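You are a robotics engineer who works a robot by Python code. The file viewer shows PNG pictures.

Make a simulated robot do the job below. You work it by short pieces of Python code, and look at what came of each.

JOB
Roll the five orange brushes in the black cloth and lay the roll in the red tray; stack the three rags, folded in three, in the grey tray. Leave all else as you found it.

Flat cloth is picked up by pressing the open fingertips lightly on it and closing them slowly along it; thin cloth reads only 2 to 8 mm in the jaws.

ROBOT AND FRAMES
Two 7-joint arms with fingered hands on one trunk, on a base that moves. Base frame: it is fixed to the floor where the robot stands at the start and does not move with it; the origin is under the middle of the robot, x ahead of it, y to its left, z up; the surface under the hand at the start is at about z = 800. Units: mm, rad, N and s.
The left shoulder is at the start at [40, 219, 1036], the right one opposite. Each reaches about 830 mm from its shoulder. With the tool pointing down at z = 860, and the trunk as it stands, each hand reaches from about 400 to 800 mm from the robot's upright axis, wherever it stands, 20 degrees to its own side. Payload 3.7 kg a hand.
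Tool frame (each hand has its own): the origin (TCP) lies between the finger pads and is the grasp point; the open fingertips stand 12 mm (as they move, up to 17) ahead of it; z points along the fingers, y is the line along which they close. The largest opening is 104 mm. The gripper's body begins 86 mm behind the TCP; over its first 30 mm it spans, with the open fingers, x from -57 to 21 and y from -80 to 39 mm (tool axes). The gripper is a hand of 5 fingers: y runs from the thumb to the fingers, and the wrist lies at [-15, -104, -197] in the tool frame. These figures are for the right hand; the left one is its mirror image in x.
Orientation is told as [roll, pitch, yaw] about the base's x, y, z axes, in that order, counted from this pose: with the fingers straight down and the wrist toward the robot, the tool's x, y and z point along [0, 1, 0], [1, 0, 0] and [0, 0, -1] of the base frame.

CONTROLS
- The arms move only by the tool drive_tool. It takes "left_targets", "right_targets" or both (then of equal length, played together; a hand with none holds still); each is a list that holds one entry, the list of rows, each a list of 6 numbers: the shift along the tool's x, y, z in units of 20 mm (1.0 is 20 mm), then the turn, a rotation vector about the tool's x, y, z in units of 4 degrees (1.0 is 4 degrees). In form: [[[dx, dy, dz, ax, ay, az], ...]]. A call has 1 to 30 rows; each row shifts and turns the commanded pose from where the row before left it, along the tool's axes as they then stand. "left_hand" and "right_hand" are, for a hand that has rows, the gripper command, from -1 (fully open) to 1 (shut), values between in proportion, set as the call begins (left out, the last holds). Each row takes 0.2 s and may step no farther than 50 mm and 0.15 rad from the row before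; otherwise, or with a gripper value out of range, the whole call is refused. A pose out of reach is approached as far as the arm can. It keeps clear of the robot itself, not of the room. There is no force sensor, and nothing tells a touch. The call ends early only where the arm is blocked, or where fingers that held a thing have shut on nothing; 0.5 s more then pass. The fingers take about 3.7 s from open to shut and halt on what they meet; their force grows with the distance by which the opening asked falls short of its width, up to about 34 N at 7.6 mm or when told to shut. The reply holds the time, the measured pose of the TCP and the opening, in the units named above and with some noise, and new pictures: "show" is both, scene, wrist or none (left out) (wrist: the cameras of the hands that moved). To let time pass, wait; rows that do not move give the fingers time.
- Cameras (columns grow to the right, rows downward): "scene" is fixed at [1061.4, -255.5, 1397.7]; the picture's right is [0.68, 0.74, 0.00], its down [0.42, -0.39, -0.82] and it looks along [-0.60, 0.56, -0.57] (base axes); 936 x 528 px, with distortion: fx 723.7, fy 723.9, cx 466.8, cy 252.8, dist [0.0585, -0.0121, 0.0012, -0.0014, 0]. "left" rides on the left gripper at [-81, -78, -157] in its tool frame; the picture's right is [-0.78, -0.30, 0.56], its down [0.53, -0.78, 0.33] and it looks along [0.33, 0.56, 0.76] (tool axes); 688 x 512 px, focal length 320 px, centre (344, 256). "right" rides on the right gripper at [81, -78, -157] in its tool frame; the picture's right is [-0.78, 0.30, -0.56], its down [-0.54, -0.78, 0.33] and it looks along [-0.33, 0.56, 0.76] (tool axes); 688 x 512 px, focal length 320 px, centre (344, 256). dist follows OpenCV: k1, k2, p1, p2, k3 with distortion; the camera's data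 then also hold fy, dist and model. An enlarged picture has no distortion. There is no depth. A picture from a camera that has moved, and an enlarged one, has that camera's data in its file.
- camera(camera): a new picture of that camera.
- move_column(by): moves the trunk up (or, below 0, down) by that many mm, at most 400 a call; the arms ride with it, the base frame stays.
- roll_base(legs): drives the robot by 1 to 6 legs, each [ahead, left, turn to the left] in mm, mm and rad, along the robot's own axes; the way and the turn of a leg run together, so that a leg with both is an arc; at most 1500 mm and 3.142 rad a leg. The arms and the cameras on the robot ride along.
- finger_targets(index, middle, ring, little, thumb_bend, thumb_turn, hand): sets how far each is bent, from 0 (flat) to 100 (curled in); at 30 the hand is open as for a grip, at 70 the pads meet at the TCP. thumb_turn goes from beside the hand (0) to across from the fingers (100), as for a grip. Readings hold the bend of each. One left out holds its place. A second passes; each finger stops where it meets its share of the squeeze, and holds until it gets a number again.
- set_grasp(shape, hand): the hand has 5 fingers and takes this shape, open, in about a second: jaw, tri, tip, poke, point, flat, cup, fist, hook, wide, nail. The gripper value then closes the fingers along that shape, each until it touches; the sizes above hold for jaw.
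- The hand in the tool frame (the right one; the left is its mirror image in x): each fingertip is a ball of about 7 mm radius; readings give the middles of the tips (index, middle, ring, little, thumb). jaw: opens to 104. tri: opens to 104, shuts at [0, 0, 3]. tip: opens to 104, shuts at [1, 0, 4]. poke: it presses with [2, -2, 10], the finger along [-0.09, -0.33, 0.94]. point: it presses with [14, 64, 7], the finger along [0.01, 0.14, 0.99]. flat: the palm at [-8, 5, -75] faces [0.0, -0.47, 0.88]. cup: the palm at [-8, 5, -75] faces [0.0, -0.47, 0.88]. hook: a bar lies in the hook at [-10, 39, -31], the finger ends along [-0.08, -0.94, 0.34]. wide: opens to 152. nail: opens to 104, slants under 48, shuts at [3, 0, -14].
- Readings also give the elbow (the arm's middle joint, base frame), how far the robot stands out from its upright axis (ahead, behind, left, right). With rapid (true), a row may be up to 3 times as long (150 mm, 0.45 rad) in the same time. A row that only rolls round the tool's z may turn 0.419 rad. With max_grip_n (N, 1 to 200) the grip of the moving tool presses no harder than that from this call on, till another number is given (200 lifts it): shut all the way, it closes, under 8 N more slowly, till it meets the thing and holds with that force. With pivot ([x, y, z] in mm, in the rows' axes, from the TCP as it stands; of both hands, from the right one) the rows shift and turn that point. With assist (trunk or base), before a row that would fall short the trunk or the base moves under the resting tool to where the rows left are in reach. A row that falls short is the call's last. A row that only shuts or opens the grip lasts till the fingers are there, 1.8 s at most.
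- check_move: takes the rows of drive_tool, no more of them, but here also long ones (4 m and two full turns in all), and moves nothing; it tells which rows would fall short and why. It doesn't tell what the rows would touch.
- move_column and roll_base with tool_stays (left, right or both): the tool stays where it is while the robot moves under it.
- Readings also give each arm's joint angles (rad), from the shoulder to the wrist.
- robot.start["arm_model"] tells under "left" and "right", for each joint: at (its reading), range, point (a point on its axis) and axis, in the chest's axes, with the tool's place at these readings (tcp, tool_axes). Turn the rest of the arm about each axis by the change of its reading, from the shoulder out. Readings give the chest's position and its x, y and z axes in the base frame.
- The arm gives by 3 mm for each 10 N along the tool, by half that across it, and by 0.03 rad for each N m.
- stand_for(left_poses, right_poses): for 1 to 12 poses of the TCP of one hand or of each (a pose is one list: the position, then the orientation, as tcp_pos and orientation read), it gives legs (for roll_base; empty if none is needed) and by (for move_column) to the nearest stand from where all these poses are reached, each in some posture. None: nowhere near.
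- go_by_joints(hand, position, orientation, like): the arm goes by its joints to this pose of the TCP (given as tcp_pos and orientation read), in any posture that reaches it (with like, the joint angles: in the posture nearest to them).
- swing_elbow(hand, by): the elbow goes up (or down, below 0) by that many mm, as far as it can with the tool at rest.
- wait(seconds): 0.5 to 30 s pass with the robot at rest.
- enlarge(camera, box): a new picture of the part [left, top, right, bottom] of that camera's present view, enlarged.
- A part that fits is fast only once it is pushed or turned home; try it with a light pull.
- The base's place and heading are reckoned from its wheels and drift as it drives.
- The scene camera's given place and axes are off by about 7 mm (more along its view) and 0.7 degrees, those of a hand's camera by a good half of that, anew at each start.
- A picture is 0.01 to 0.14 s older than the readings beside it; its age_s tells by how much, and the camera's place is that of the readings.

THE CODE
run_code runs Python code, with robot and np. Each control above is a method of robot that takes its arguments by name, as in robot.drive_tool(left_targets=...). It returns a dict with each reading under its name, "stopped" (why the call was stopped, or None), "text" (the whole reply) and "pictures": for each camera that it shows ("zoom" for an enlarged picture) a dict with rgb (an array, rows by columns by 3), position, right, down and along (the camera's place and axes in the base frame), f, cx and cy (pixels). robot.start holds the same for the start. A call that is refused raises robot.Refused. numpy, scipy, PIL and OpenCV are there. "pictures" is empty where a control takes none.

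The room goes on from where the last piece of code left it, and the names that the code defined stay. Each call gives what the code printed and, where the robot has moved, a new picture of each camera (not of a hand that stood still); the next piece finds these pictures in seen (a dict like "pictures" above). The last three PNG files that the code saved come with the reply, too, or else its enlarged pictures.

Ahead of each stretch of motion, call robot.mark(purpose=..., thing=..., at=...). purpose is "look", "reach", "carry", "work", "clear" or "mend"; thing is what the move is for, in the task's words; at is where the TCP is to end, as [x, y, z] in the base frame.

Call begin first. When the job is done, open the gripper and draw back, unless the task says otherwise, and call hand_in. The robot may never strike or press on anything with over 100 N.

Request:
begin()

```text
The code runs in /workdir/runs/start0.
t: 0.0
left_tcp_pos: [369.2, 481.2, 931.6]
left_orientation: [0.0, -0.005, 0.002]
left_width: 103.5
left_shape: jaw
left_bend: [30.0, 30.0, 30.0, 30.0, 30.0, 97.0]
left_fingertips: [[-6.3, 58.1, 3.1], [10.8, 58.6, 4.2], [27.7, 60.5, -0.2], [42.7, 57.1, -18.8], [0.4, -59.1, 2.0]]
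left_joint angles: [-0.223, 1.251, 0.843, 1.99, 1.36, -1.602, 0.173]
left_elbow: [34.0, 524.8, 948.9]
right_tcp_pos: [422.8, -7.2, 1015.5]
right_orientation: [-0.009, 0.0, 0.003]
right_width: 103.8
right_shape: jaw
right_bend: [30.0, 30.0, 30.0, 30.0, 30.0, 97.0]
right_fingertips: [[5.8, 57.7, 3.0], [-11.6, 58.7, 3.9], [-28.5, 58.6, -0.6], [-43.2, 57.1, -18.7], [-0.3, -59.5, 2.5]]
right_joint angles: [1.981, 0.358, -1.396, 1.918, -1.749, 1.731, -1.623]
right_elbow: [317.1, -311.8, 1159.9]
trunk travel left (down, up): [-273.0, 199.0]
robot x, y, heading: [-0.8, 0.6, -0.004]
stands out: [500.0, 410.0, 590.0, 370.0]
chest position: [0.7, 2.1, 1034.9]
chest axes: [[1.0, 0.0, -0.0006], [0.0, 1.0, -0.0019], [0.0006, 0.0019, 1.0]]
at 0 s; pictures: scene, right, left
```

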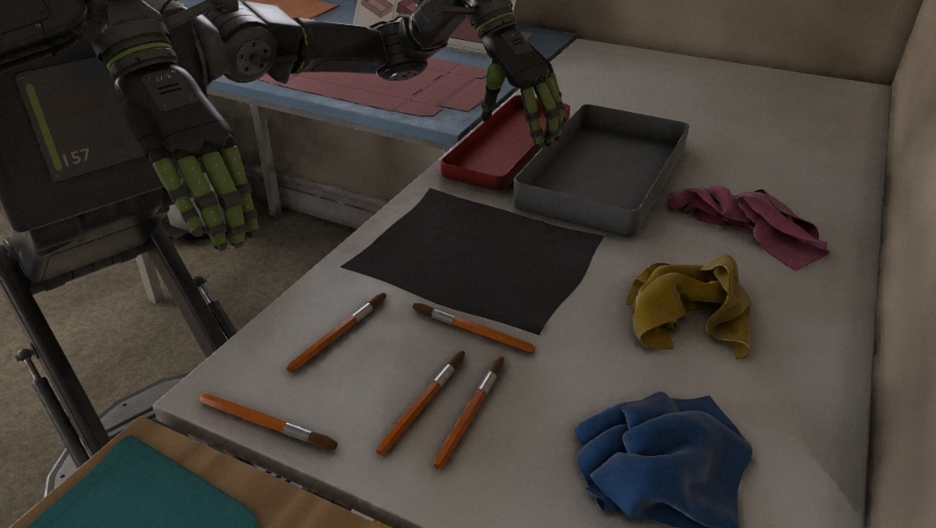

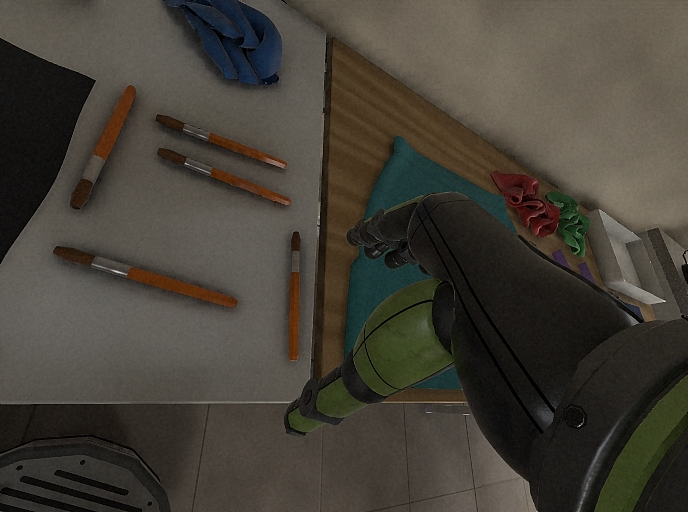

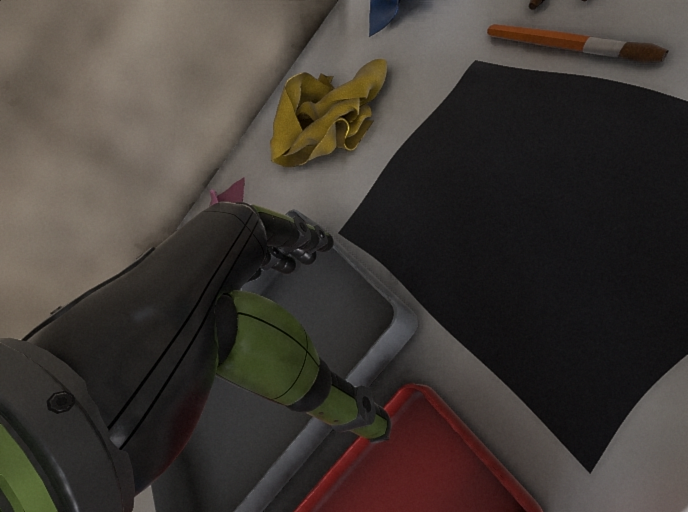

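```python
import numpy as np, cv2, json
from PIL import Image
print(robot.start.keys())
for k,v in robot.start['pictures'].items():
    print(k,{a:(b if a!='rgb' else b.shape) for a,b in v.items()})
print(json.dumps(robot.start['arm_model'],default=lambda o:np.array(o).tolist()))
r=robot.enlarge(camera='scene',box=[540,160,860,400])
print({a:(b if a!='rgb' else b.shape) for a,b in r['pictures']['zoom'].items()})
r=robot.enlarge(camera='scene',box=[520,350,820,528])
r=robot.enlarge(camera='scene',box=[400,60,740,280])
```

```text
dict_keys(['stopped', 'text', 't', 'left_tcp_pos', 'left_orientation', 'left_width', 'left_shape', 'left_bend', 'left_fingertips', 'left_joint angles', 'left_elbow', 'right_tcp_pos', 'right_orientation', 'right_width', 'right_shape', 'right_bend', 'right_fingertips', 'right_joint angles', 'right_elbow', 'trunk travel left (down, up)', 'robot x, y, heading', 'stands out', 'chest position', 'chest axes', 'pictures', 'arm_model'])
scene {'position': array([1061.4, -255.5, 1397.7]), 'right': array([0.6777, 0.7354, 0.    ]), 'down': array([ 0.4209, -0.3878, -0.82  ]), 'along': array([-0.603 ,  0.5557, -0.5723]), 'f': 723.7, 'cx': 466.8, 'cy': 252.8, 'fy': 723.9, 'dist': array([ 0.0585, -0.0121,  0.0012, -0.0014,  0.    ]), 'model': 'radial', 'age_s': 0.089, 'rgb': (528, 936, 3)}
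right {'position': array([ 345.2,   75.7, 1172. ]), 'right': array([ 0.301 , -0.77  ,  0.5626]), 'down': array([-0.7746, -0.5415, -0.3268]), 'along': array([ 0.5563, -0.3374, -0.7594]), 'f': 320.5, 'cx': 344.0, 'cy': 256.0, 'age_s': 0.034, 'rgb': (512, 688, 3)}
left {'position': array([ 290.3,  399.8, 1089.5]), 'right': array([-0.2913, -0.7771, -0.5579]), 'down': array([-0.7772,  0.5323, -0.3356]), 'along': array([ 0.5578,  0.3358, -0.759 ]), 'f': 320.5, 'cx': 344.0, 'cy': 256.0, 'age_s': 0.024, 'rgb': (512, 688, 3)}
{"left": {"at": [-0.2234, 1.25105, 0.84299, 1.9895, 1.35979, -1.60186, 0.17331], "range": [[-1.15192, 2.96706], [-0.40143, 2.56563], [-2.56563, 2.56563], [0.03491, 2.51327], [-2.86234, 2.86234], [-2.00713, 2.00713], [-3.00197, 3.00197]], "point": [[39.4, 148.6, 0.9], [39.4, 217.1, 1.0], [32.8, 307.5, -28.0], [33.4, 523.1, -84.7], [110.3, 526.2, -27.6], [262.5, 491.8, 96.1], [295.8, 492.0, 52.4]], "axis": [[0.0, -1.0, -0.0019], [0.9753, 0.0004, -0.221], [0.0695, -0.9499, 0.3047], [0.5886, -0.2076, -0.7813], [-0.7641, 0.1727, -0.6215], [-0.1348, -0.985, -0.1079], [-0.6067, -0.004, 0.7949]], "slides": [false, false, false, false, false, false, false], "tcp": [368.2, 477.7, -100.5], "tool_axes": [[-0.0023, 1.0, 0.0034], [1.0, 0.0023, 0.0062], [0.0062, 0.0034, -1.0]]}, "right": {"at": [1.98112, 0.35744, -1.39609, 1.91777, -1.74952, 1.73206, -1.62228], "range": [[-1.15192, 2.96706], [-0.40143, 2.56563], [-2.56563, 2.56563], [0.03491, 2.51327], [-2.86234, 2.86234], [-2.00713, 2.00713], [-3.00197, 3.00197]], "point": [[39.4, -152.6, 0.3], [39.4, -221.1, 0.2], [121.1, -254.5, 35.7], [316.7, -313.9, 124.6], [328.9, -221.9, 148.1], [316.9, -25.5, 178.8], [350.0, -25.6, 134.8]], "axis": [[0.0, -1.0, -0.0019], [0.3994, 0.0018, -0.9168], [0.8588, -0.3507, 0.3735], [-0.4491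, -0.1645, 0.8782], [-0.0602, 0.9862, 0.1539], [-0.7975, 0.0452, -0.6017], [0.6023, -0.0014, -0.7983]], "slides": [false, false, false, false, false, false, false], "tcp": [421.4, -11.0, -18.5], "tool_axes": [[-0.0042, 1.0, -0.0049], [1.0, 0.0042, 0.0005], [0.0006, -0.0049, -1.0]]}}
{'position': array([1061.4, -255.5, 1397.7]), 'right': array([0.6777, 0.7354, 0.    ]), 'down': array([ 0.4209, -0.3878, -0.82  ]), 'along': array([-0.603 ,  0.5557, -0.5723]), 'f': 1589.4, 'cx': -38.2, 'cy': 203.5, 'age_s': 0.089, 'rgb': (526, 936, 3)}
at 0 s; pictures: 002_zoom.png, 003_zoom.png, 004_zoom.png
```

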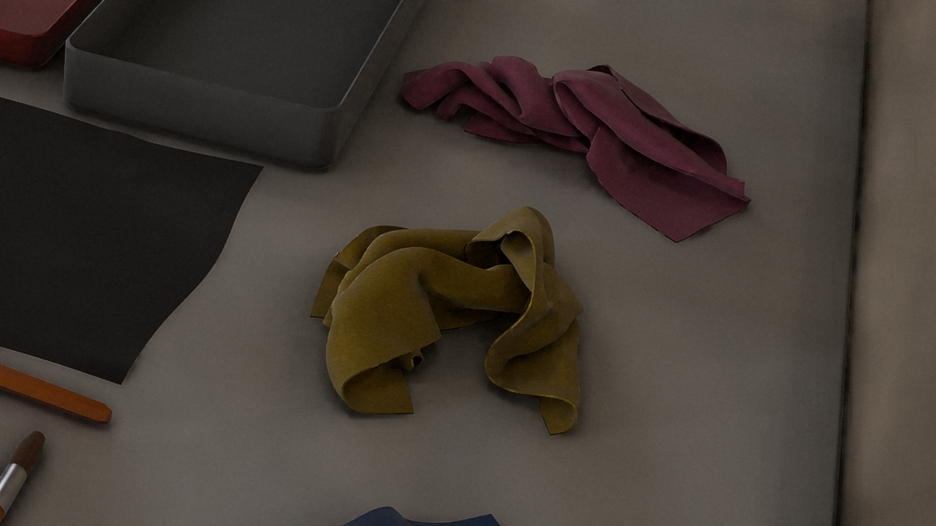

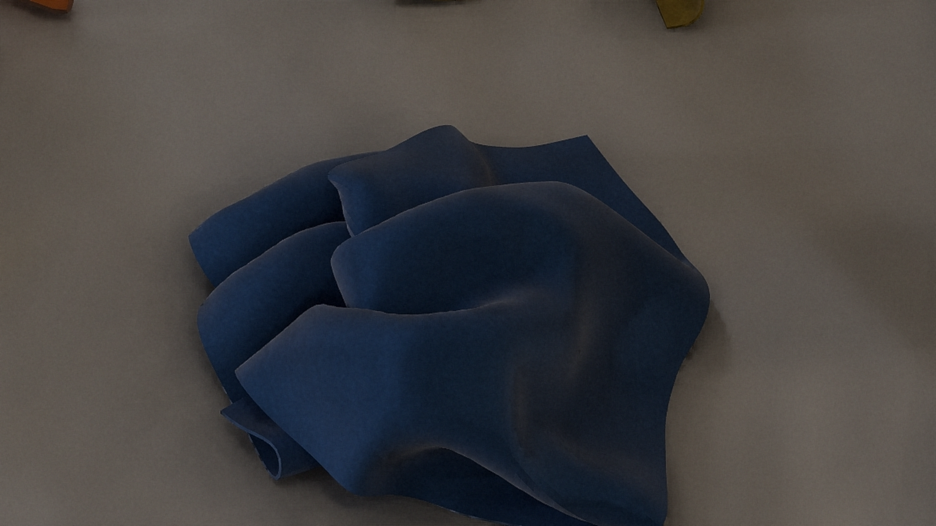

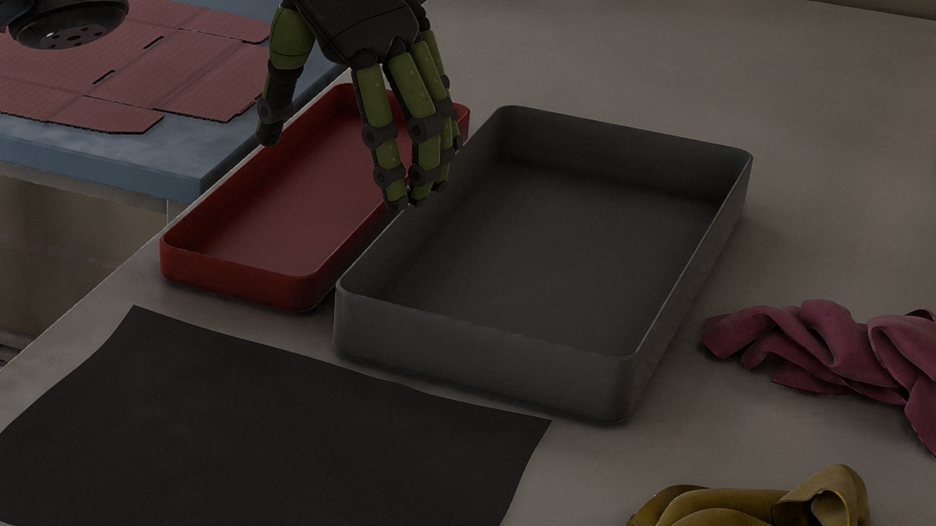

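```python
from scipy.spatial.transform import Rotation as Rot
def cam_of(p): return p
def proj(p,P):
    P=np.atleast_2d(np.array(P,float)); d=P-np.array(p['position'])
    R=np.array([p['right'],p['down'],p['along']],float)
    c=d@R.T; x=c[:,0]/c[:,2]; y=c[:,1]/c[:,2]
    if 'dist' in p and p['dist'] is not None:
        k1,k2,p1,p2,k3=p['dist']; r2=x*x+y*y; s=1+k1*r2+k2*r2**2+k3*r2**3
        x,y=x*s+2*p1*x*y+p2*(r2+2*x*x), y*s+p1*(r2+2*y*y)+2*p2*x*y
    out=np.stack([p['cx']+p['f']*x,p['cy']+p.get('fy',p['f'])*y],1)
    out[c[:,2]<1]=-1e4
    return out
def ray(p,u,v):
    x=(u-p['cx'])/p['f']; y=(v-p['cy'])/p.get('fy',p['f'])
    if 'dist' in p and p['dist'] is not None:
        pt=cv2.undistortPoints(np.array([[[u,v]]],float),np.array([[p['f'],0,p['cx']],[0,p.get('fy',p['f']),p['cy']],[0,0,1]]),np.array(p['dist']))
        x,y=pt[0,0]
    d=np.array(p['right'])*x+np.array(p['down'])*y+np.array(p['along'])
    return np.array(p['position'],float),d/np.linalg.norm(d)
def bp(p,u,v,z=800):
    o,d=ray(p,u,v); return o+d*(z-o[2])/d[2]
def tri(obs):
    A=np.zeros((3,3));b=np.zeros(3);rs=[]
    for p,u,v in obs:
        o,d=ray(p,u,v);M=np.eye(3)-np.outer(d,d);A+=M;b+=M@o;rs.append((o,M))
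    X=np.linalg.solve(A,b)
    return X,[round(float(np.linalg.norm(M@(X-o))),1) for o,M in rs]
def bright(im,g=0.6):
    return (255*(im/255.)**g).astype(np.uint8)
def ortho(p,x0,x1,y0,y1,z=800,s=1.0,g=0.6,grid=50):
    # image: up=+x, left=+y
    xs=np.arange(x1,x0,-1/s); ys=np.arange(y1,y0,-1/s)
    X,Y=np.meshgrid(xs,ys,indexing='ij')
    uv=proj(p,np.stack([X.ravel(),Y.ravel(),np.full(X.size,z)],1)).reshape(*X.shape,2).astype(np.float32)
    im=cv2.remap(bright(p['rgb'],g),uv[...,0],uv[...,1],cv2.INTER_CUBIC)
    im=np.ascontiguousarray(im)
    if grid:
        ov=im.copy()
        for x in np.arange(np.ceil(x0/grid)*grid,x1,grid):
            r=int(round((x1-x)*s)); cv2.line(ov,(0,r),(im.shape[1],r),(0,255,255),1)
        for y in np.arange(np.ceil(y0/grid)*grid,y1,grid):
            c=int(round((y1-y)*s)); cv2.line(ov,(c,0),(c,im.shape[0]),(0,255,255),1)
        im=cv2.addWeighted(ov,0.25,im,0.75,0)
        for x in np.arange(np.ceil(x0/grid)*grid,x1,grid):
            r=int(round((x1-x)*s)); cv2.putText(im,str(int(x)),(2,r-2),0,0.4,(255,255,0),1)
        for y in np.arange(np.ceil(y0/grid)*grid,y1,grid):
            c=int(round((y1-y)*s)); cv2.putText(im,str(int(y)),(c+2,12),0,0.4,(255,255,0),1)
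    return im
def save(im,n): Image.fromarray(im).save(n)
S0=robot.start['pictures']
save(ortho(S0['scene'],200,950,-150,800,s=1.1),'o1.png')
save(ortho(S0['right'],200,950,-150,800,s=1.1),'o2.png')
save(ortho(S0['left'],200,950,-150,800,s=1.1),'o3.png')
```

```text
at 0 s; pictures: o1.png, o2.png, o3.png
```

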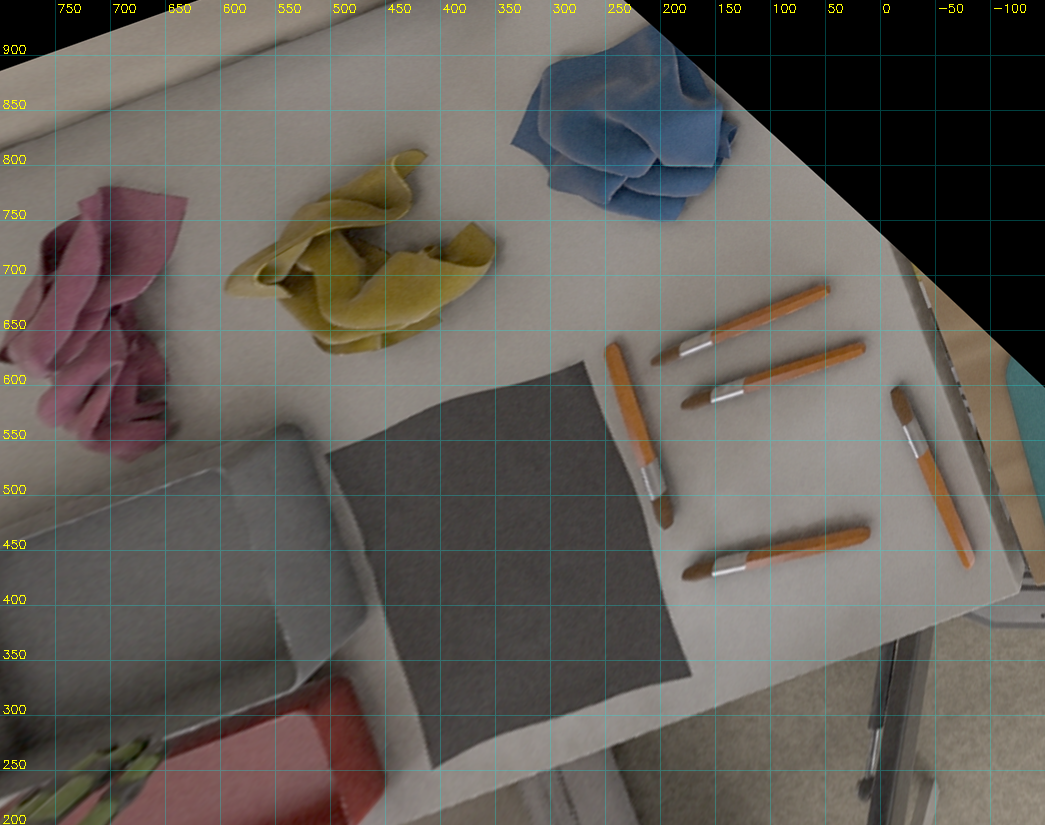

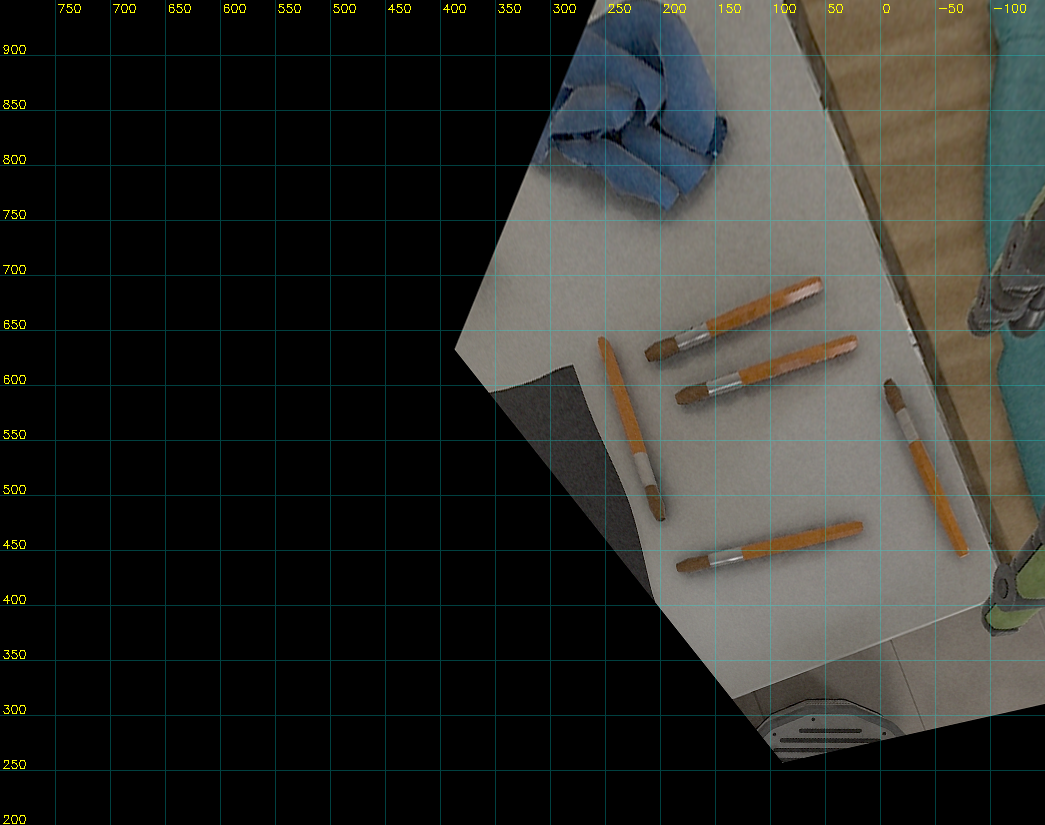

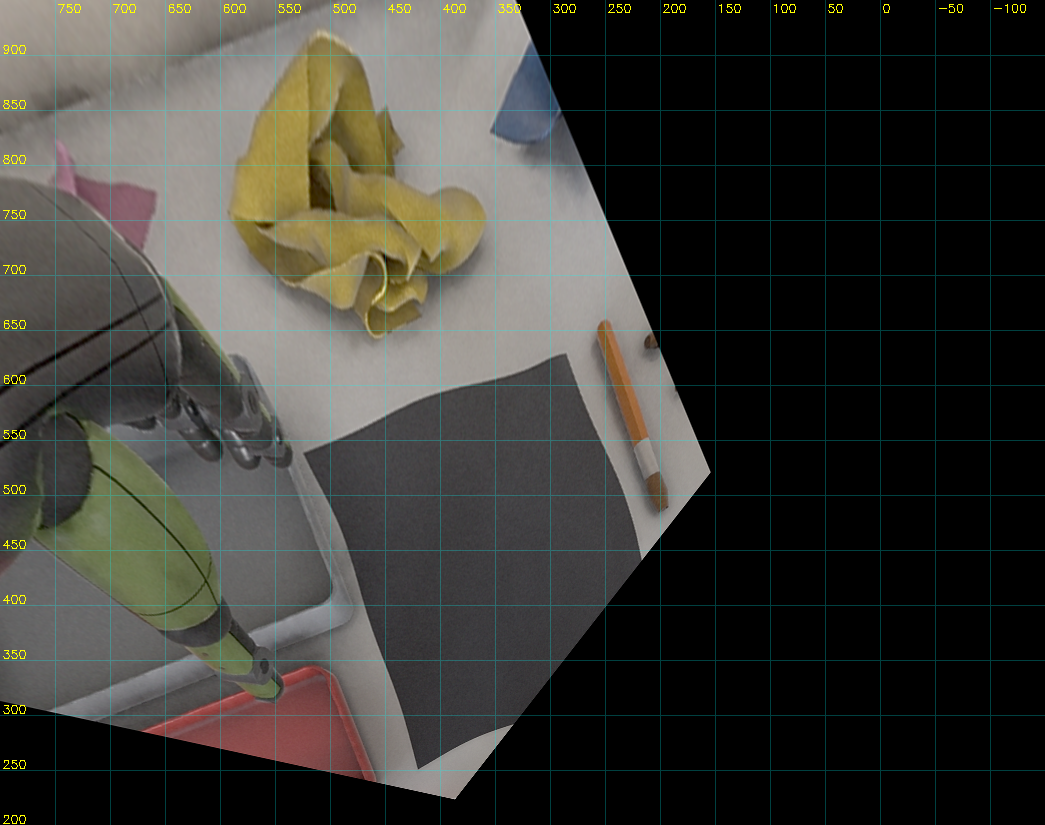

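```python
TH=np.radians(19.4)
RT=Rot.from_euler('z',TH).as_matrix()   # table->base
def B(p): return np.array(p,float)@RT.T
def T(p): return np.array(p,float)@RT
def tcam(p):
    q=dict(p)
    for k in ('position','right','down','along'): q[k]=T(p[k])
    return q
sc=tcam(S0['scene'])
save(ortho(sc,-200,1100,-450,1100,s=0.7,grid=100),'o1.png')
z=robot.enlarge(camera='scene',box=[170,270,570,495])['pictures']['zoom']
save(bright(z['rgb']),'o2.png')
z2=robot.enlarge(camera='right',box=[20,60,340,380])['pictures']['zoom']
save(bright(z2['rgb']),'o3.png')
print(z2['rgb'].shape)
```

```text
(512, 688, 3)
at 0 s; pictures: o1.png, o2.png, o3.png
```

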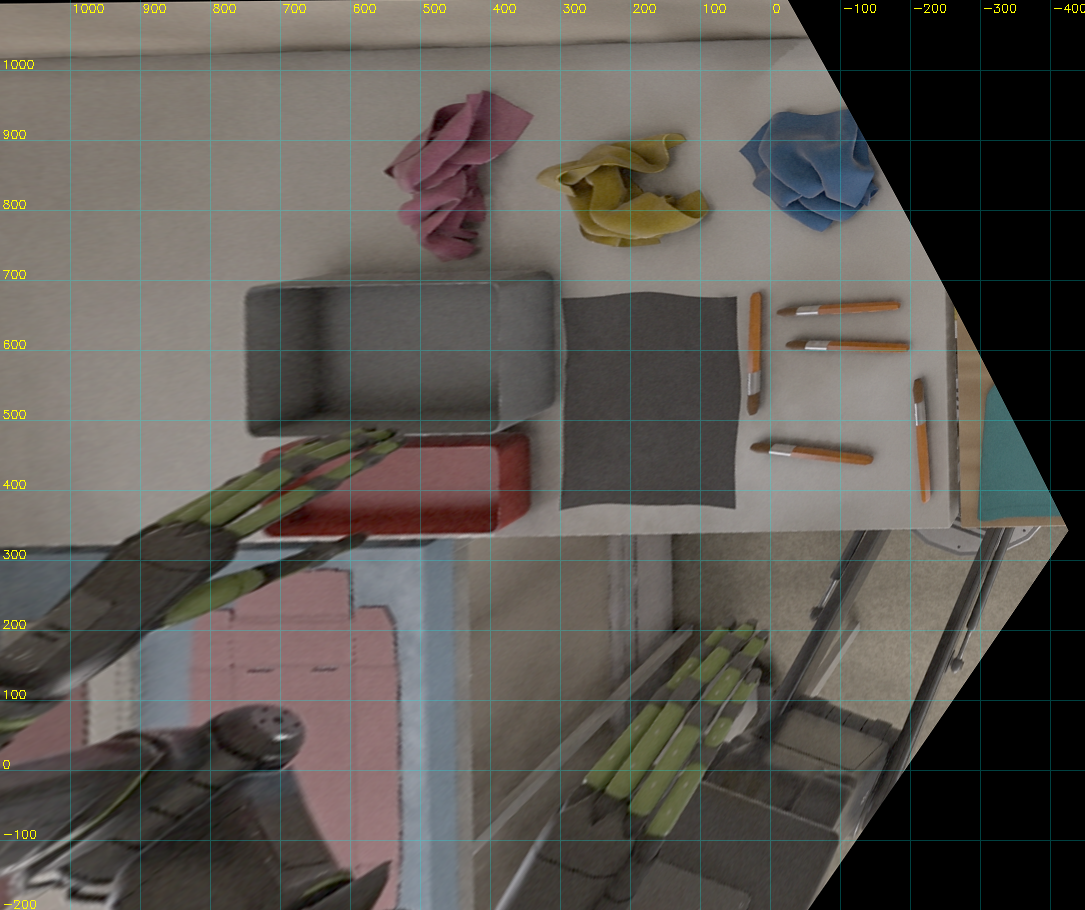

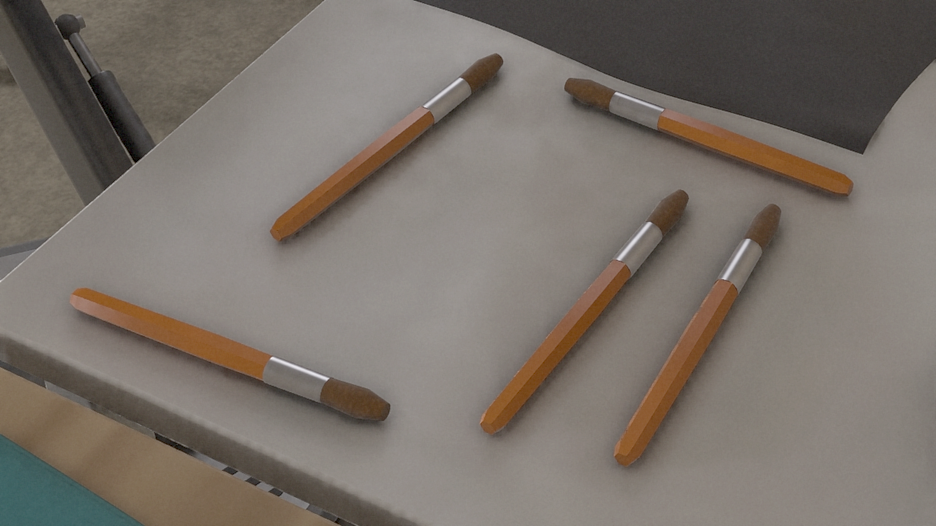

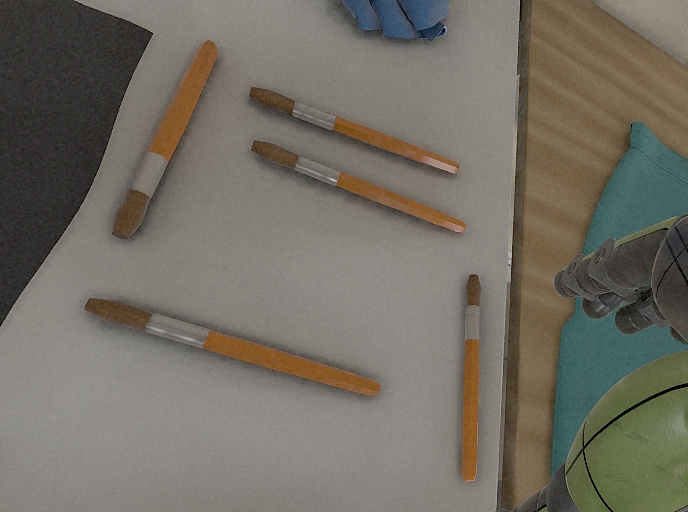

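```python
TH=np.radians(20.0)
RT=Rot.from_euler('z',TH).as_matrix()
AM=robot.start['arm_model']
R0=np.array([[0,1,0],[1,0,0],[0,0,-1.]])  # columns: tool axes
def ori2R(o): return Rot.from_euler('xyz',o).as_matrix()@R0
def R2ori(R): return Rot.from_matrix(R@R0.T).as_euler('xyz')
def fk(h,q,full=False):
    m=AM[h]; R=np.eye(3); t=np.zeros(3); pts=[];axs=[]
    for i in range(7):
        p=np.array(m['point'][i]);a=np.array(m['axis'][i]);a=a/np.linalg.norm(a)
        pts.append(R@p+t);axs.append(R@a)
        th=q[i]-m['at'][i];K=np.array([[0,-a[2],a[1]],[a[2],0,-a[0]],[-a[1],a[0],0]])
        Ri=np.eye(3)+np.sin(th)*K+(1-np.cos(th))*K@K
        t=R@(p-Ri@p)+t;R=R@Ri
    P=R@np.array(m['tcp'])+t;Rt=R@np.array(m['tool_axes']).T
    return (P,Rt,np.array(pts),np.array(axs)) if full else (P,Rt)
def ik(h,P,R,q0,it=80):
    q=np.array(q0,float);rg=np.array(AM[h]['range'])
    for k in range(it):
        p,Rt,pts,axs=fk(h,q,True)
        e=np.r_[(P-p)/300,Rot.from_matrix(R@Rt.T).as_rotvec()]
        if np.linalg.norm(e)<1e-3: break
        J=np.vstack([np.cross(axs,p-pts).T/300,axs.T])
        w=np.ones(7)
        for _ in range(2):
            Jw=J*w;dq=w*(Jw.T@np.linalg.solve(Jw@Jw.T+1e-3*np.eye(6),e))
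            w=np.where(((q<=rg[:,0]+.031)&(dq<0))|((q>=rg[:,1]-.031)&(dq>0)),0,w)
        dq*=min(1,0.3/np.abs(dq).max())
        q=np.clip(q+dq,rg[:,0]+.03,rg[:,1]-.03)
    return q,np.linalg.norm(e)
for h in('left','right'):
    print(h,fk(h,robot.start[h+'_joint angles'],True)[2].round())
# zooms for measuring
Z={}
Z['tr']=robot.enlarge(camera='scene',box=[420,80,710,243])['pictures']['zoom']
Z['ltr']=robot.enlarge(camera='left',box=[280,200,688,512])['pictures']['zoom']
save(bright(Z['tr']['rgb']),'o1.png');save(bright(Z['ltr']['rgb']),'o2.png')
Z['base']=robot.enlarge(camera='scene',box=[0,150,420,528])['pictures']['zoom']
save(bright(Z['base']['rgb']),'o3.png')
```

```text
left [[ 39. 149.   1.]
 [ 39. 217.   1.]
 [ 33. 307. -28.]
 [ 33. 523. -85.]
 [110. 526. -28.]
 [262. 492.  96.]
 [296. 492.  53.]]
right [[  39. -153.    0.]
 [  39. -221.    0.]
 [ 121. -255.   36.]
 [ 317. -314.  125.]
 [ 329. -222.  148.]
 [ 317.  -26.  179.]
 [ 350.  -26.  135.]]
at 0 s; pictures: o1.png, o2.png, o3.png
```

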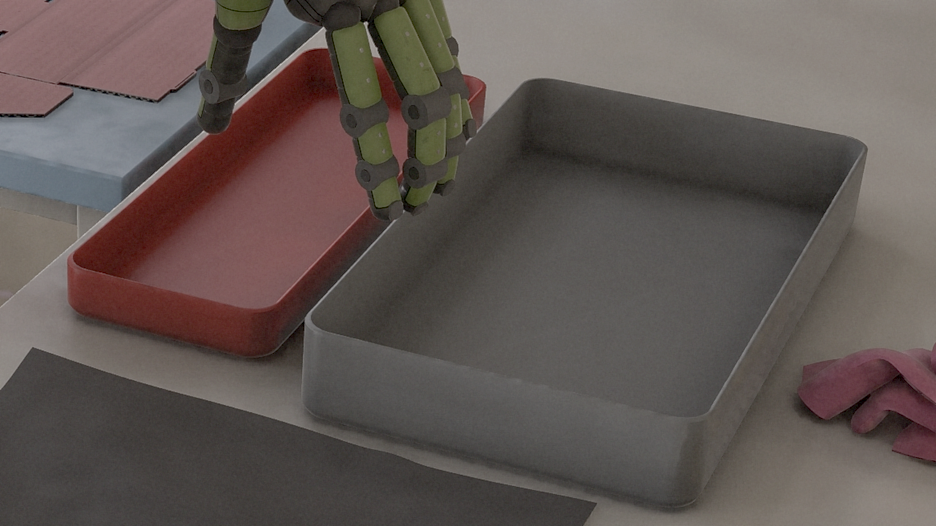

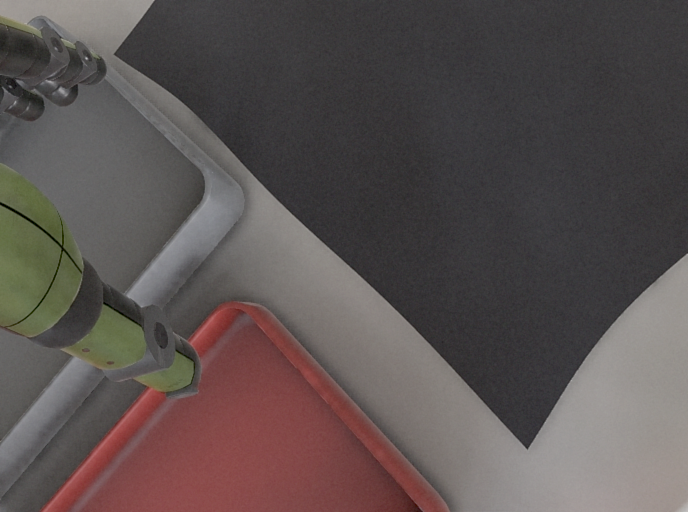

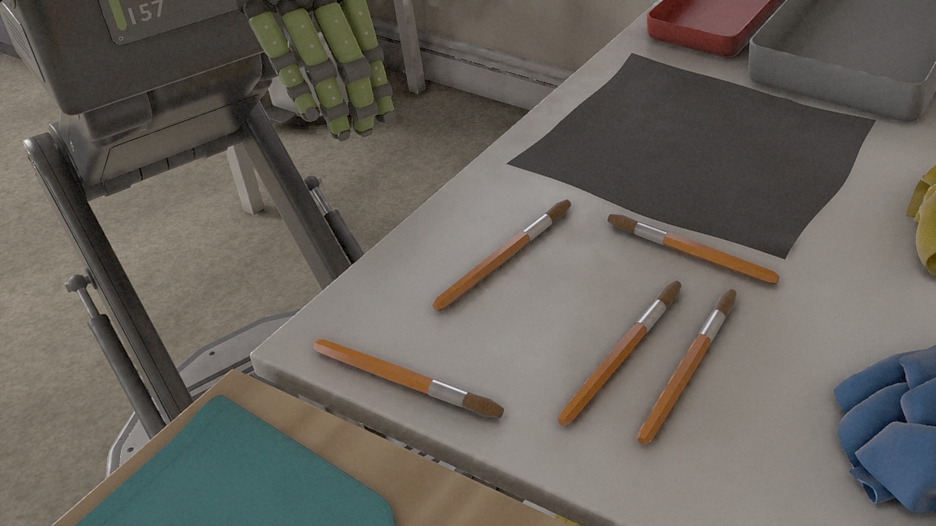

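```python
F={'NL':[(Z['tr'],32,347),(Z['ltr'],528,450)],'FL':[(Z['tr'],597,503),(Z['ltr'],113,53)],
'FR':[(z,863,153),(z2,153,33),(S0['left'],476,60)],
'At':[(z,500,58),(z2,86,305)],'Ae':[(z,276,236),(z2,380,389)],
'Bt':[(z,566,86),(z2,120,236),(S0['left'],668,54)],'Be':[(z,852,187),(z2,210,43),(S0['left'],488,32)],
'Ct':[(z,684,193),(z2,252,146)],'Ce':[(z,486,429),(z2,465,228)],
'Dt':[(z,777,207),(z2,250,93)],'De':[(z,622,461),(z2,458,169)],
'Et':[(z,389,411),(z2,474,275)],'Ee':[(z,72,296),(z2,469,480)]}
for k,o in F.items():
    X,e=tri(o);zz=801 if k in('NL','FL','FR') else 807
    print(k,T(X).round(1),e,[T(bp(p,u,v,zz))[:2].round(1).tolist() for p,u,v in o])
p=Z['tr']
for n,(u,v),zz in [('g near-right bottom',(305,412),800),('g far-right bottom',(690,506),800),('r near-right bottom',(72,310),800),('r far-right bottom',(262,358),800)]:
    print(n,T(bp(p,u,v,zz)).round())
save(ortho(tcam(p),300,800,250,750,z=860,s=1.6),'o1.png')
save(ortho(tcam(p),300,800,250,750,z=835,s=1.6),'o2.png')
save(ortho(tcam(p),300,800,250,750,z=800,s=1.6),'o3.png')
```

```text
NL [374.3 307.8 793.8] [4.6, 4.6] [[376.6, 294.9], [379.1, 309.3]]
FL [680.4 304.7 797.5] [6.9, 6.9] [[679.4, 289.3], [685.0, 308.6]]
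FR [681.   50.8 797.2] [6.6, 1.7, 7.4] [[678.8, 40.2], [675.8, 50.4], [686.5, 54.2]]
At [467.   22.7 802. ] [2.8, 2.8] [[469.7, 14.4], [467.3, 23.9]]
Ae [ 447.  -149.4  802. ] [3.5, 3.5] [[448.4, -155.7], [448.1, -145.5]]
Bt [516.5  19.7 803.1] [6.4, 3.2, 6.0] [[515.3, 10.1], [513.7, 22.0], [521.2, 23.4]]
Be [689.   18.3 802.4] [7.2, 1.2, 8.0] [[686.1, 7.0], [683.3, 17.7], [693.7, 23.5]]
Ct [610.5 -28.6 801.9] [2.4, 2.4] [[612.3, -36.2], [608.9, -27.1]]
Ce [ 605.  -201.9  802.2] [3.9, 3.9] [[605.2, -208.5], [604.7, -197.3]]
Dt [656.7 -16.4 801.6] [1.8, 1.8] [[658.5, -23.8], [653.8, -15.5]]
De [ 665.8 -189.   801.6] [3.8, 3.8] [[666.1, -196.3], [664.3, -184.5]]
Et [ 561.4 -214.3  802.6] [3.3, 3.3] [[561.9, -219.7], [561.3, -210.0]]
Ee [ 388.8 -226.7  802.5] [4.7, 4.7] [[388.4, -231.9], [391.5, -221.0]]
g near-right bottom [526. 302. 800.]
g far-right bottom [718. 308. 800.]
r near-right bottom [375. 340. 800.]
r far-right bottom [485. 340. 800.]
at 0 s; pictures: o1.png, o2.png, o3.png
```

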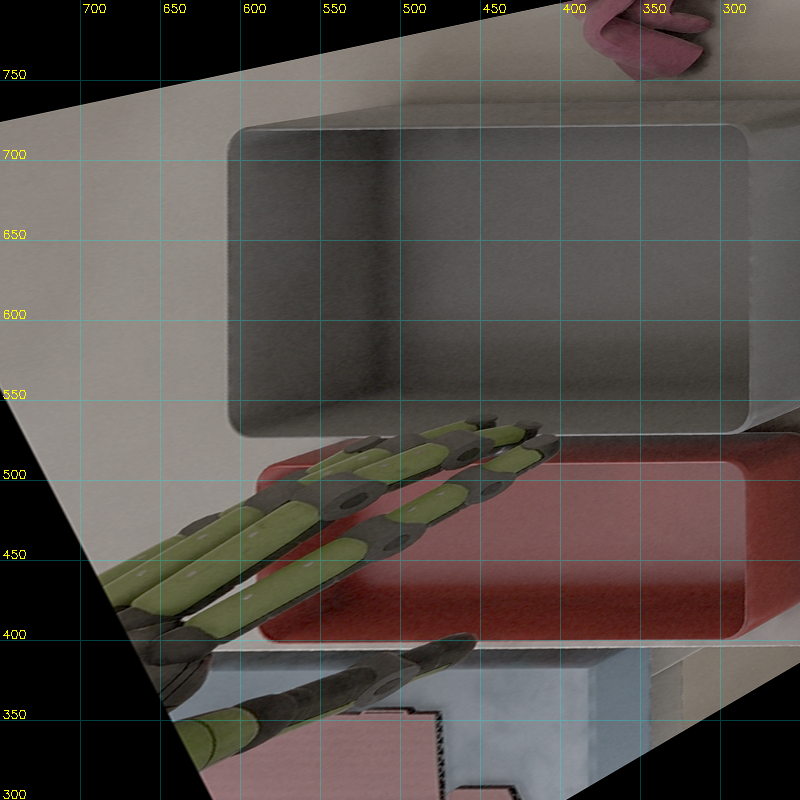

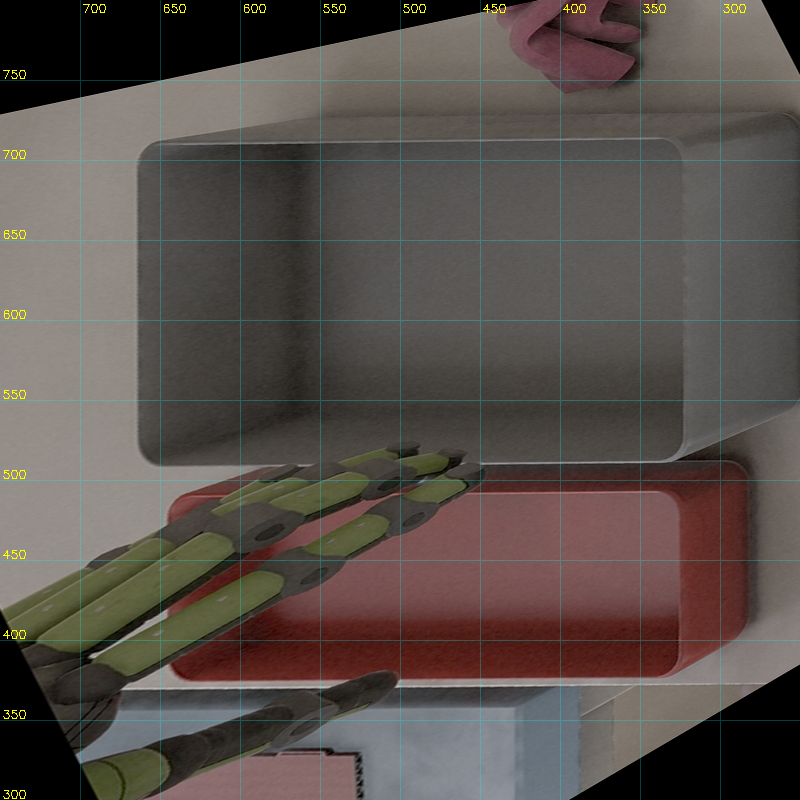

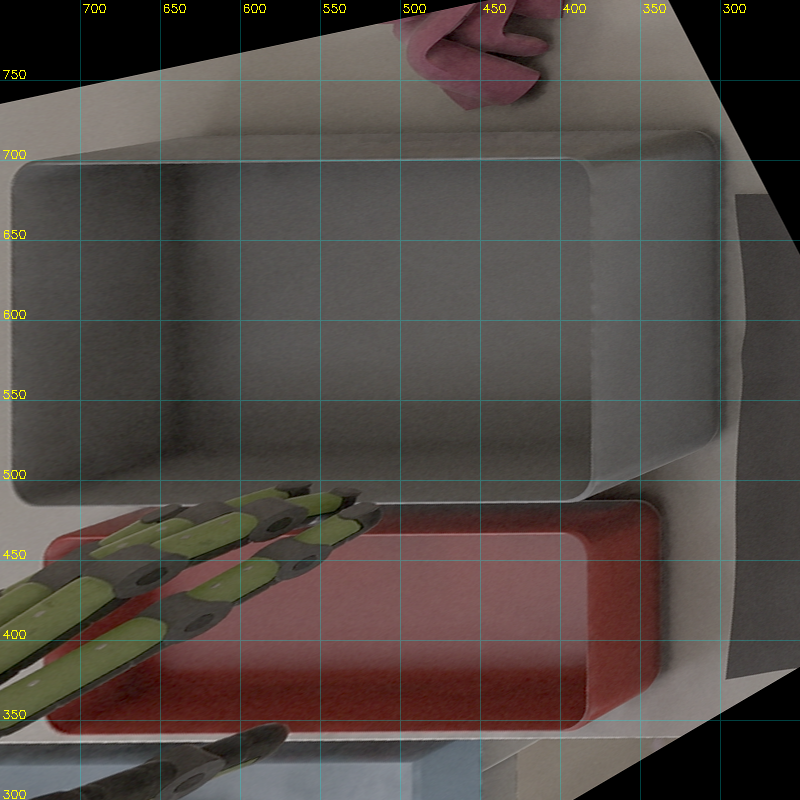

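```python
s=S0['scene']
print('leg floor',T(bp(s,153,303,0)).round(),T(bp(s,275,215,0)).round(), 'blue corner',T(bp(s,455,140,800)).round())
a=robot.enlarge(camera='scene',box=[200,0,600,225])['pictures']['zoom'];save(bright(a['rgb']),'o1.png')
b=robot.enlarge(camera='scene',box=[360,400,500,479])['pictures']['zoom'];save(bright(b['rgb']),'o2.png')
c=robot.enlarge(camera='right',box=[250,300,360,380])['pictures']['zoom'];save(bright(c['rgb']),'o3.png')
for zz in (0,150,250):
    print(zz,[bp(S0['right'],u,v,zz).round().tolist() for u,v in[(0,455),(70,437),(140,460),(168,505)]],[bp(s,u,v,zz).round().tolist() for u,v in [(45,490),(100,412),(180,377)]])
```

```text
leg floor [-734.  503.    0.] [-738. 1070.    0.] blue corner [329. 472. 800.]
0 [[160.0, 190.0, 0.0], [231.0, 88.0, 0.0], [232.0, -94.0, 0.0], [158.0, -221.0, 0.0]] [[-369.0, -232.0, 0.0], [-523.0, -57.0, 0.0], [-505.0, 142.0, 0.0]]
150 [[184.0, 175.0, 150.0], [246.0, 87.0, 150.0], [246.0, -72.0, 150.0], [182.0, -183.0, 150.0]] [[-216.0, -234.0, 150.0], [-353.0, -79.0, 150.0], [-337.0, 99.0, 150.0]]
250 [[199.0, 166.0, 250.0], [256.0, 85.0, 250.0], [256.0, -58.0, 250.0], [198.0, -158.0, 250.0]] [[-113.0, -236.0, 250.0], [-240.0, -93.0, 250.0], [-225.0, 71.0, 250.0]]
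at 0 s; pictures: o1.png, o2.png, o3.png
```

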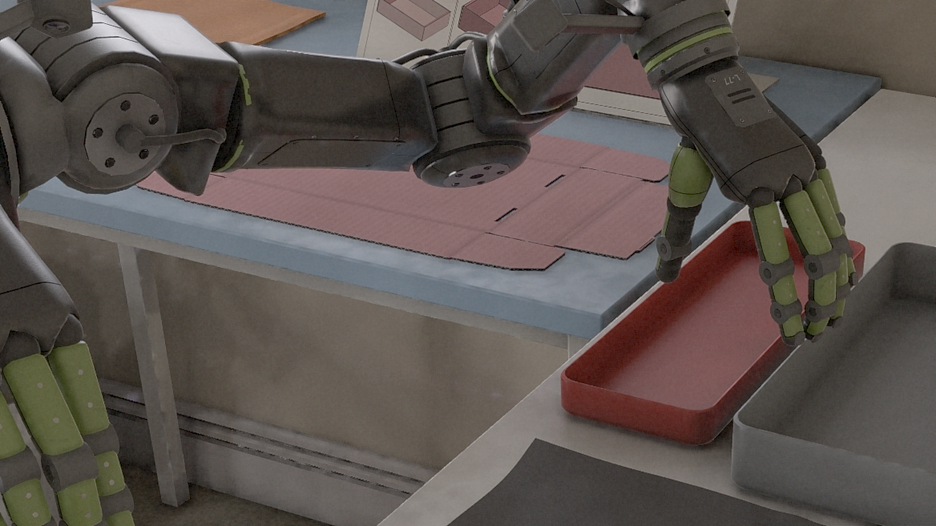

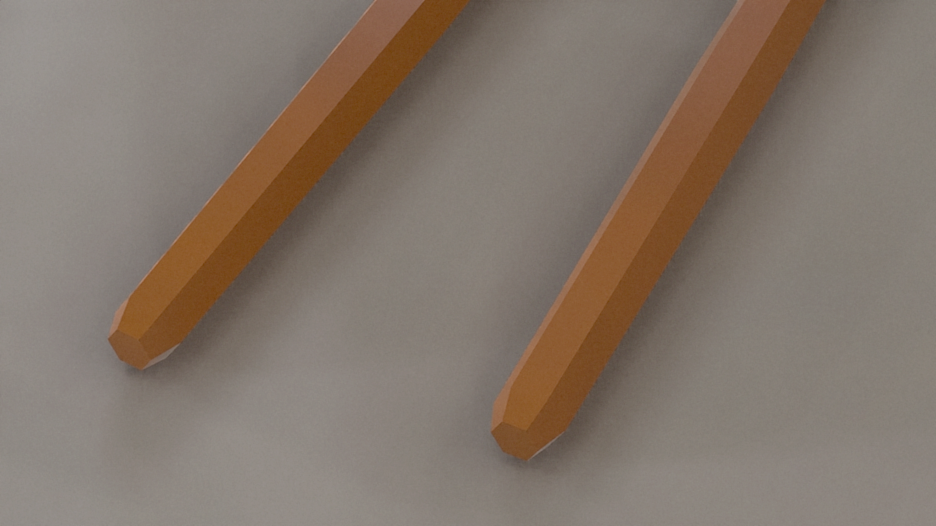

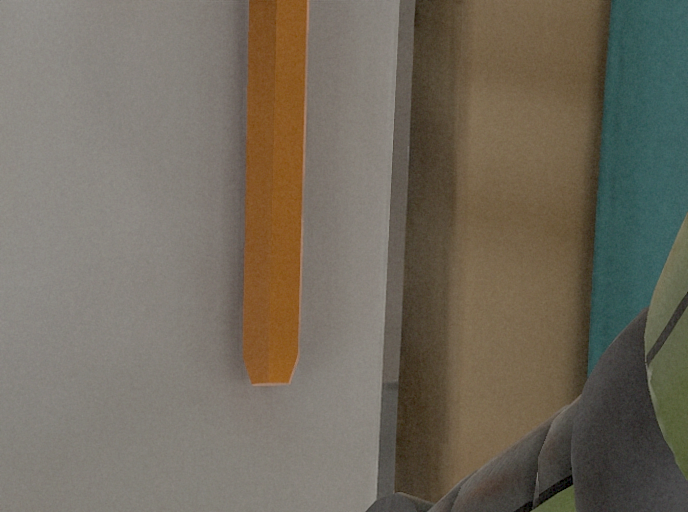

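```python
robot.mark(purpose='reach',thing='orange brushes',at=B([420,115,1015]).tolist())
r=robot.roll_base(legs=[[-20,119,0.353]])
print(r['text'])
```

```text
t: 2.1
left_tcp_pos: [143.1, 692.8, 932.0]
left_orientation: [-0.002, -0.006, 0.349]
left_width: 103.8
left_shape: jaw
left_bend: [30.0, 30.0, 30.0, 30.0, 30.0, 97.0]
left_fingertips: [[-6.3, 58.1, 3.1], [10.8, 58.6, 4.2], [27.7, 60.5, -0.2], [42.7, 57.1, -18.8], [0.4, -59.1, 2.0]]
left_joint angles: [-0.223, 1.251, 0.843, 1.99, 1.361, -1.602, 0.175]
left_elbow: [-187.0, 620.1, 948.8]
right_tcp_pos: [359.5, 251.2, 1015.7]
right_orientation: [-0.009, 0.002, 0.351]
right_width: 103.8
right_shape: jaw
right_bend: [30.0, 30.0, 30.0, 30.0, 30.0, 97.0]
right_fingertips: [[5.8, 57.7, 3.0], [-11.6, 58.7, 3.9], [-28.5, 58.6, -0.6], [-43.2, 57.1, -18.7], [-0.3, -59.5, 2.5]]
right_joint angles: [1.981, 0.358, -1.396, 1.918, -1.749, 1.733, -1.623]
right_elbow: [363.9, -71.0, 1160.0]
trunk travel left (down, up): [-273.0, 199.0]
robot x, y, heading: [-44.3, 117.9, 0.347]
stands out: [500.0, 410.0, 590.0, 370.0]
chest position: [-40.8, 116.9, 1035.1]
chest axes: [[0.9406, 0.3394, -0.0006], [-0.3394, 0.9406, -0.0017], [0.0, 0.0018, 1.0]]
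at 2 s; pictures: scene, right, left
```

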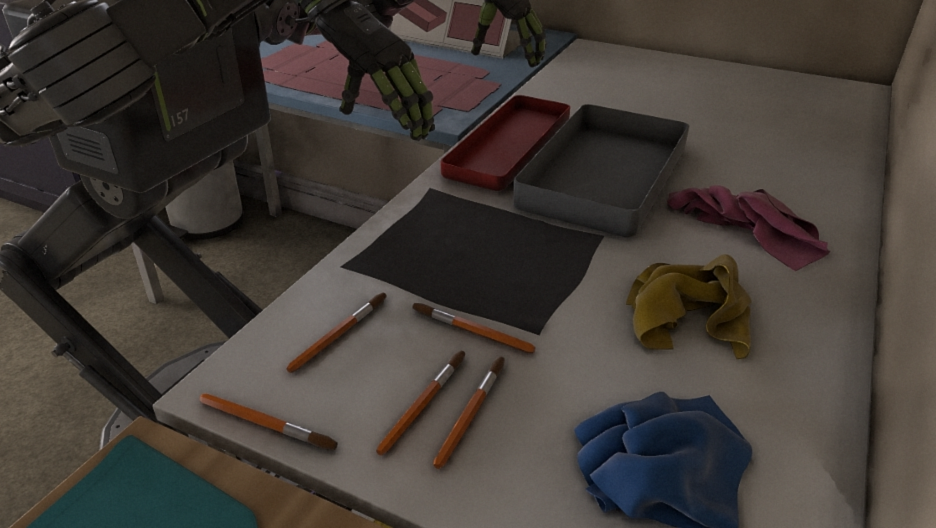

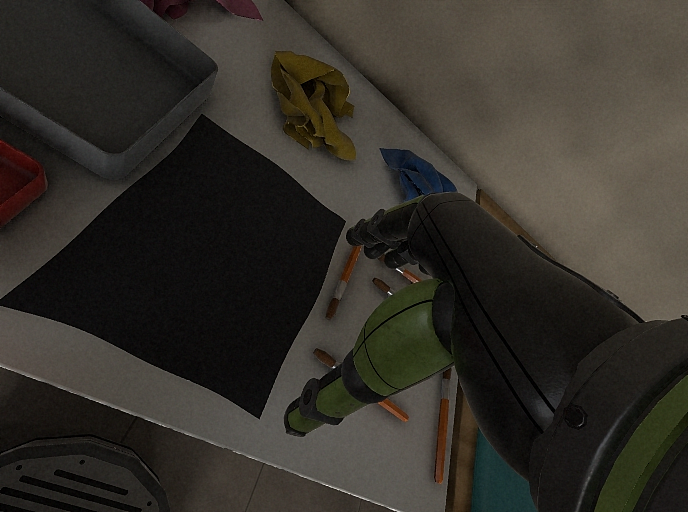

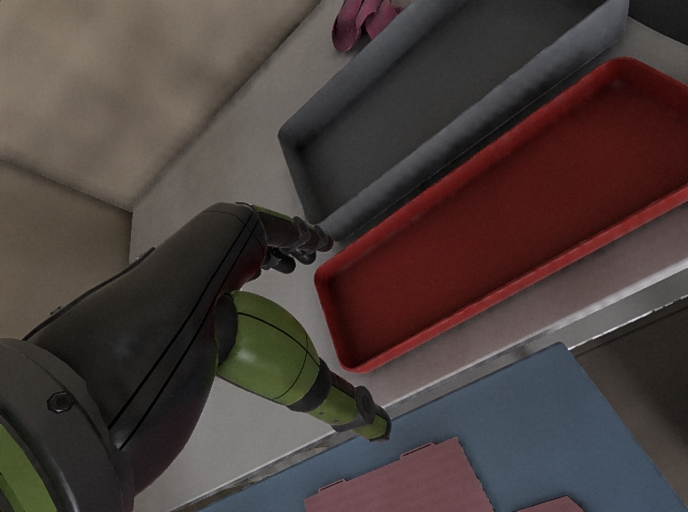

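```python
st1=r
S1=dict(seen)
def tips(st,h):
    R=ori2R(st[h+'_orientation']);return np.array(st[h+'_tcp_pos'])+np.array(st[h+'_fingertips'])@R.T
def zoom(cam,box): return robot.enlarge(camera=cam,box=[int(v) for v in box])['pictures']['zoom']
def marks(p,P,rad=7,g=0.55,col=(0,255,255)):
    im=np.ascontiguousarray(bright(p['rgb'],g))
    for X,uv in zip(np.atleast_2d(P),proj(p,P)):
        d=np.dot(X-p['position'],p['along']);
        cv2.circle(im,(int(round(uv[0])),int(round(uv[1]))),max(2,int(rad*p['f']/d)),col,1,cv2.LINE_AA)
    return im
Z['f1']=zoom('scene',[320,10,570,151]);save(marks(Z['f1'],np.vstack([tips(r,'right'),tips(r,'left')])),'o1.png')
Z['rf']=zoom('right',[200,200,520,440]);save(marks(Z['rf'],tips(r,'right')),'o2.png')
Z['lf']=zoom('left',[200,210,520,450]);save(marks(Z['lf'],tips(r,'left')),'o3.png')
print(proj(Z['f1'],np.vstack([tips(r,'right'),tips(r,'left')])).round(),proj(Z['rf'],tips(r,'right')).round(),proj(Z['lf'],tips(r,'left')).round())
```

```text
[[402. 416.]
 [378. 439.]
 [351. 445.]
 [321. 409.]
 [101. 355.]
 [803. 184.]
 [818. 175.]
 [835. 157.]
 [842. 110.]
 [594. 141.]] [[340.  86.]
 [379. 114.]
 [424. 136.]
 [494. 146.]
 [224. 479.]] [[283.  60.]
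 [246.  88.]
 [200. 106.]
 [130. 120.]
 [396. 448.]]
at 2 s; pictures: o1.png, o2.png, o3.png
```

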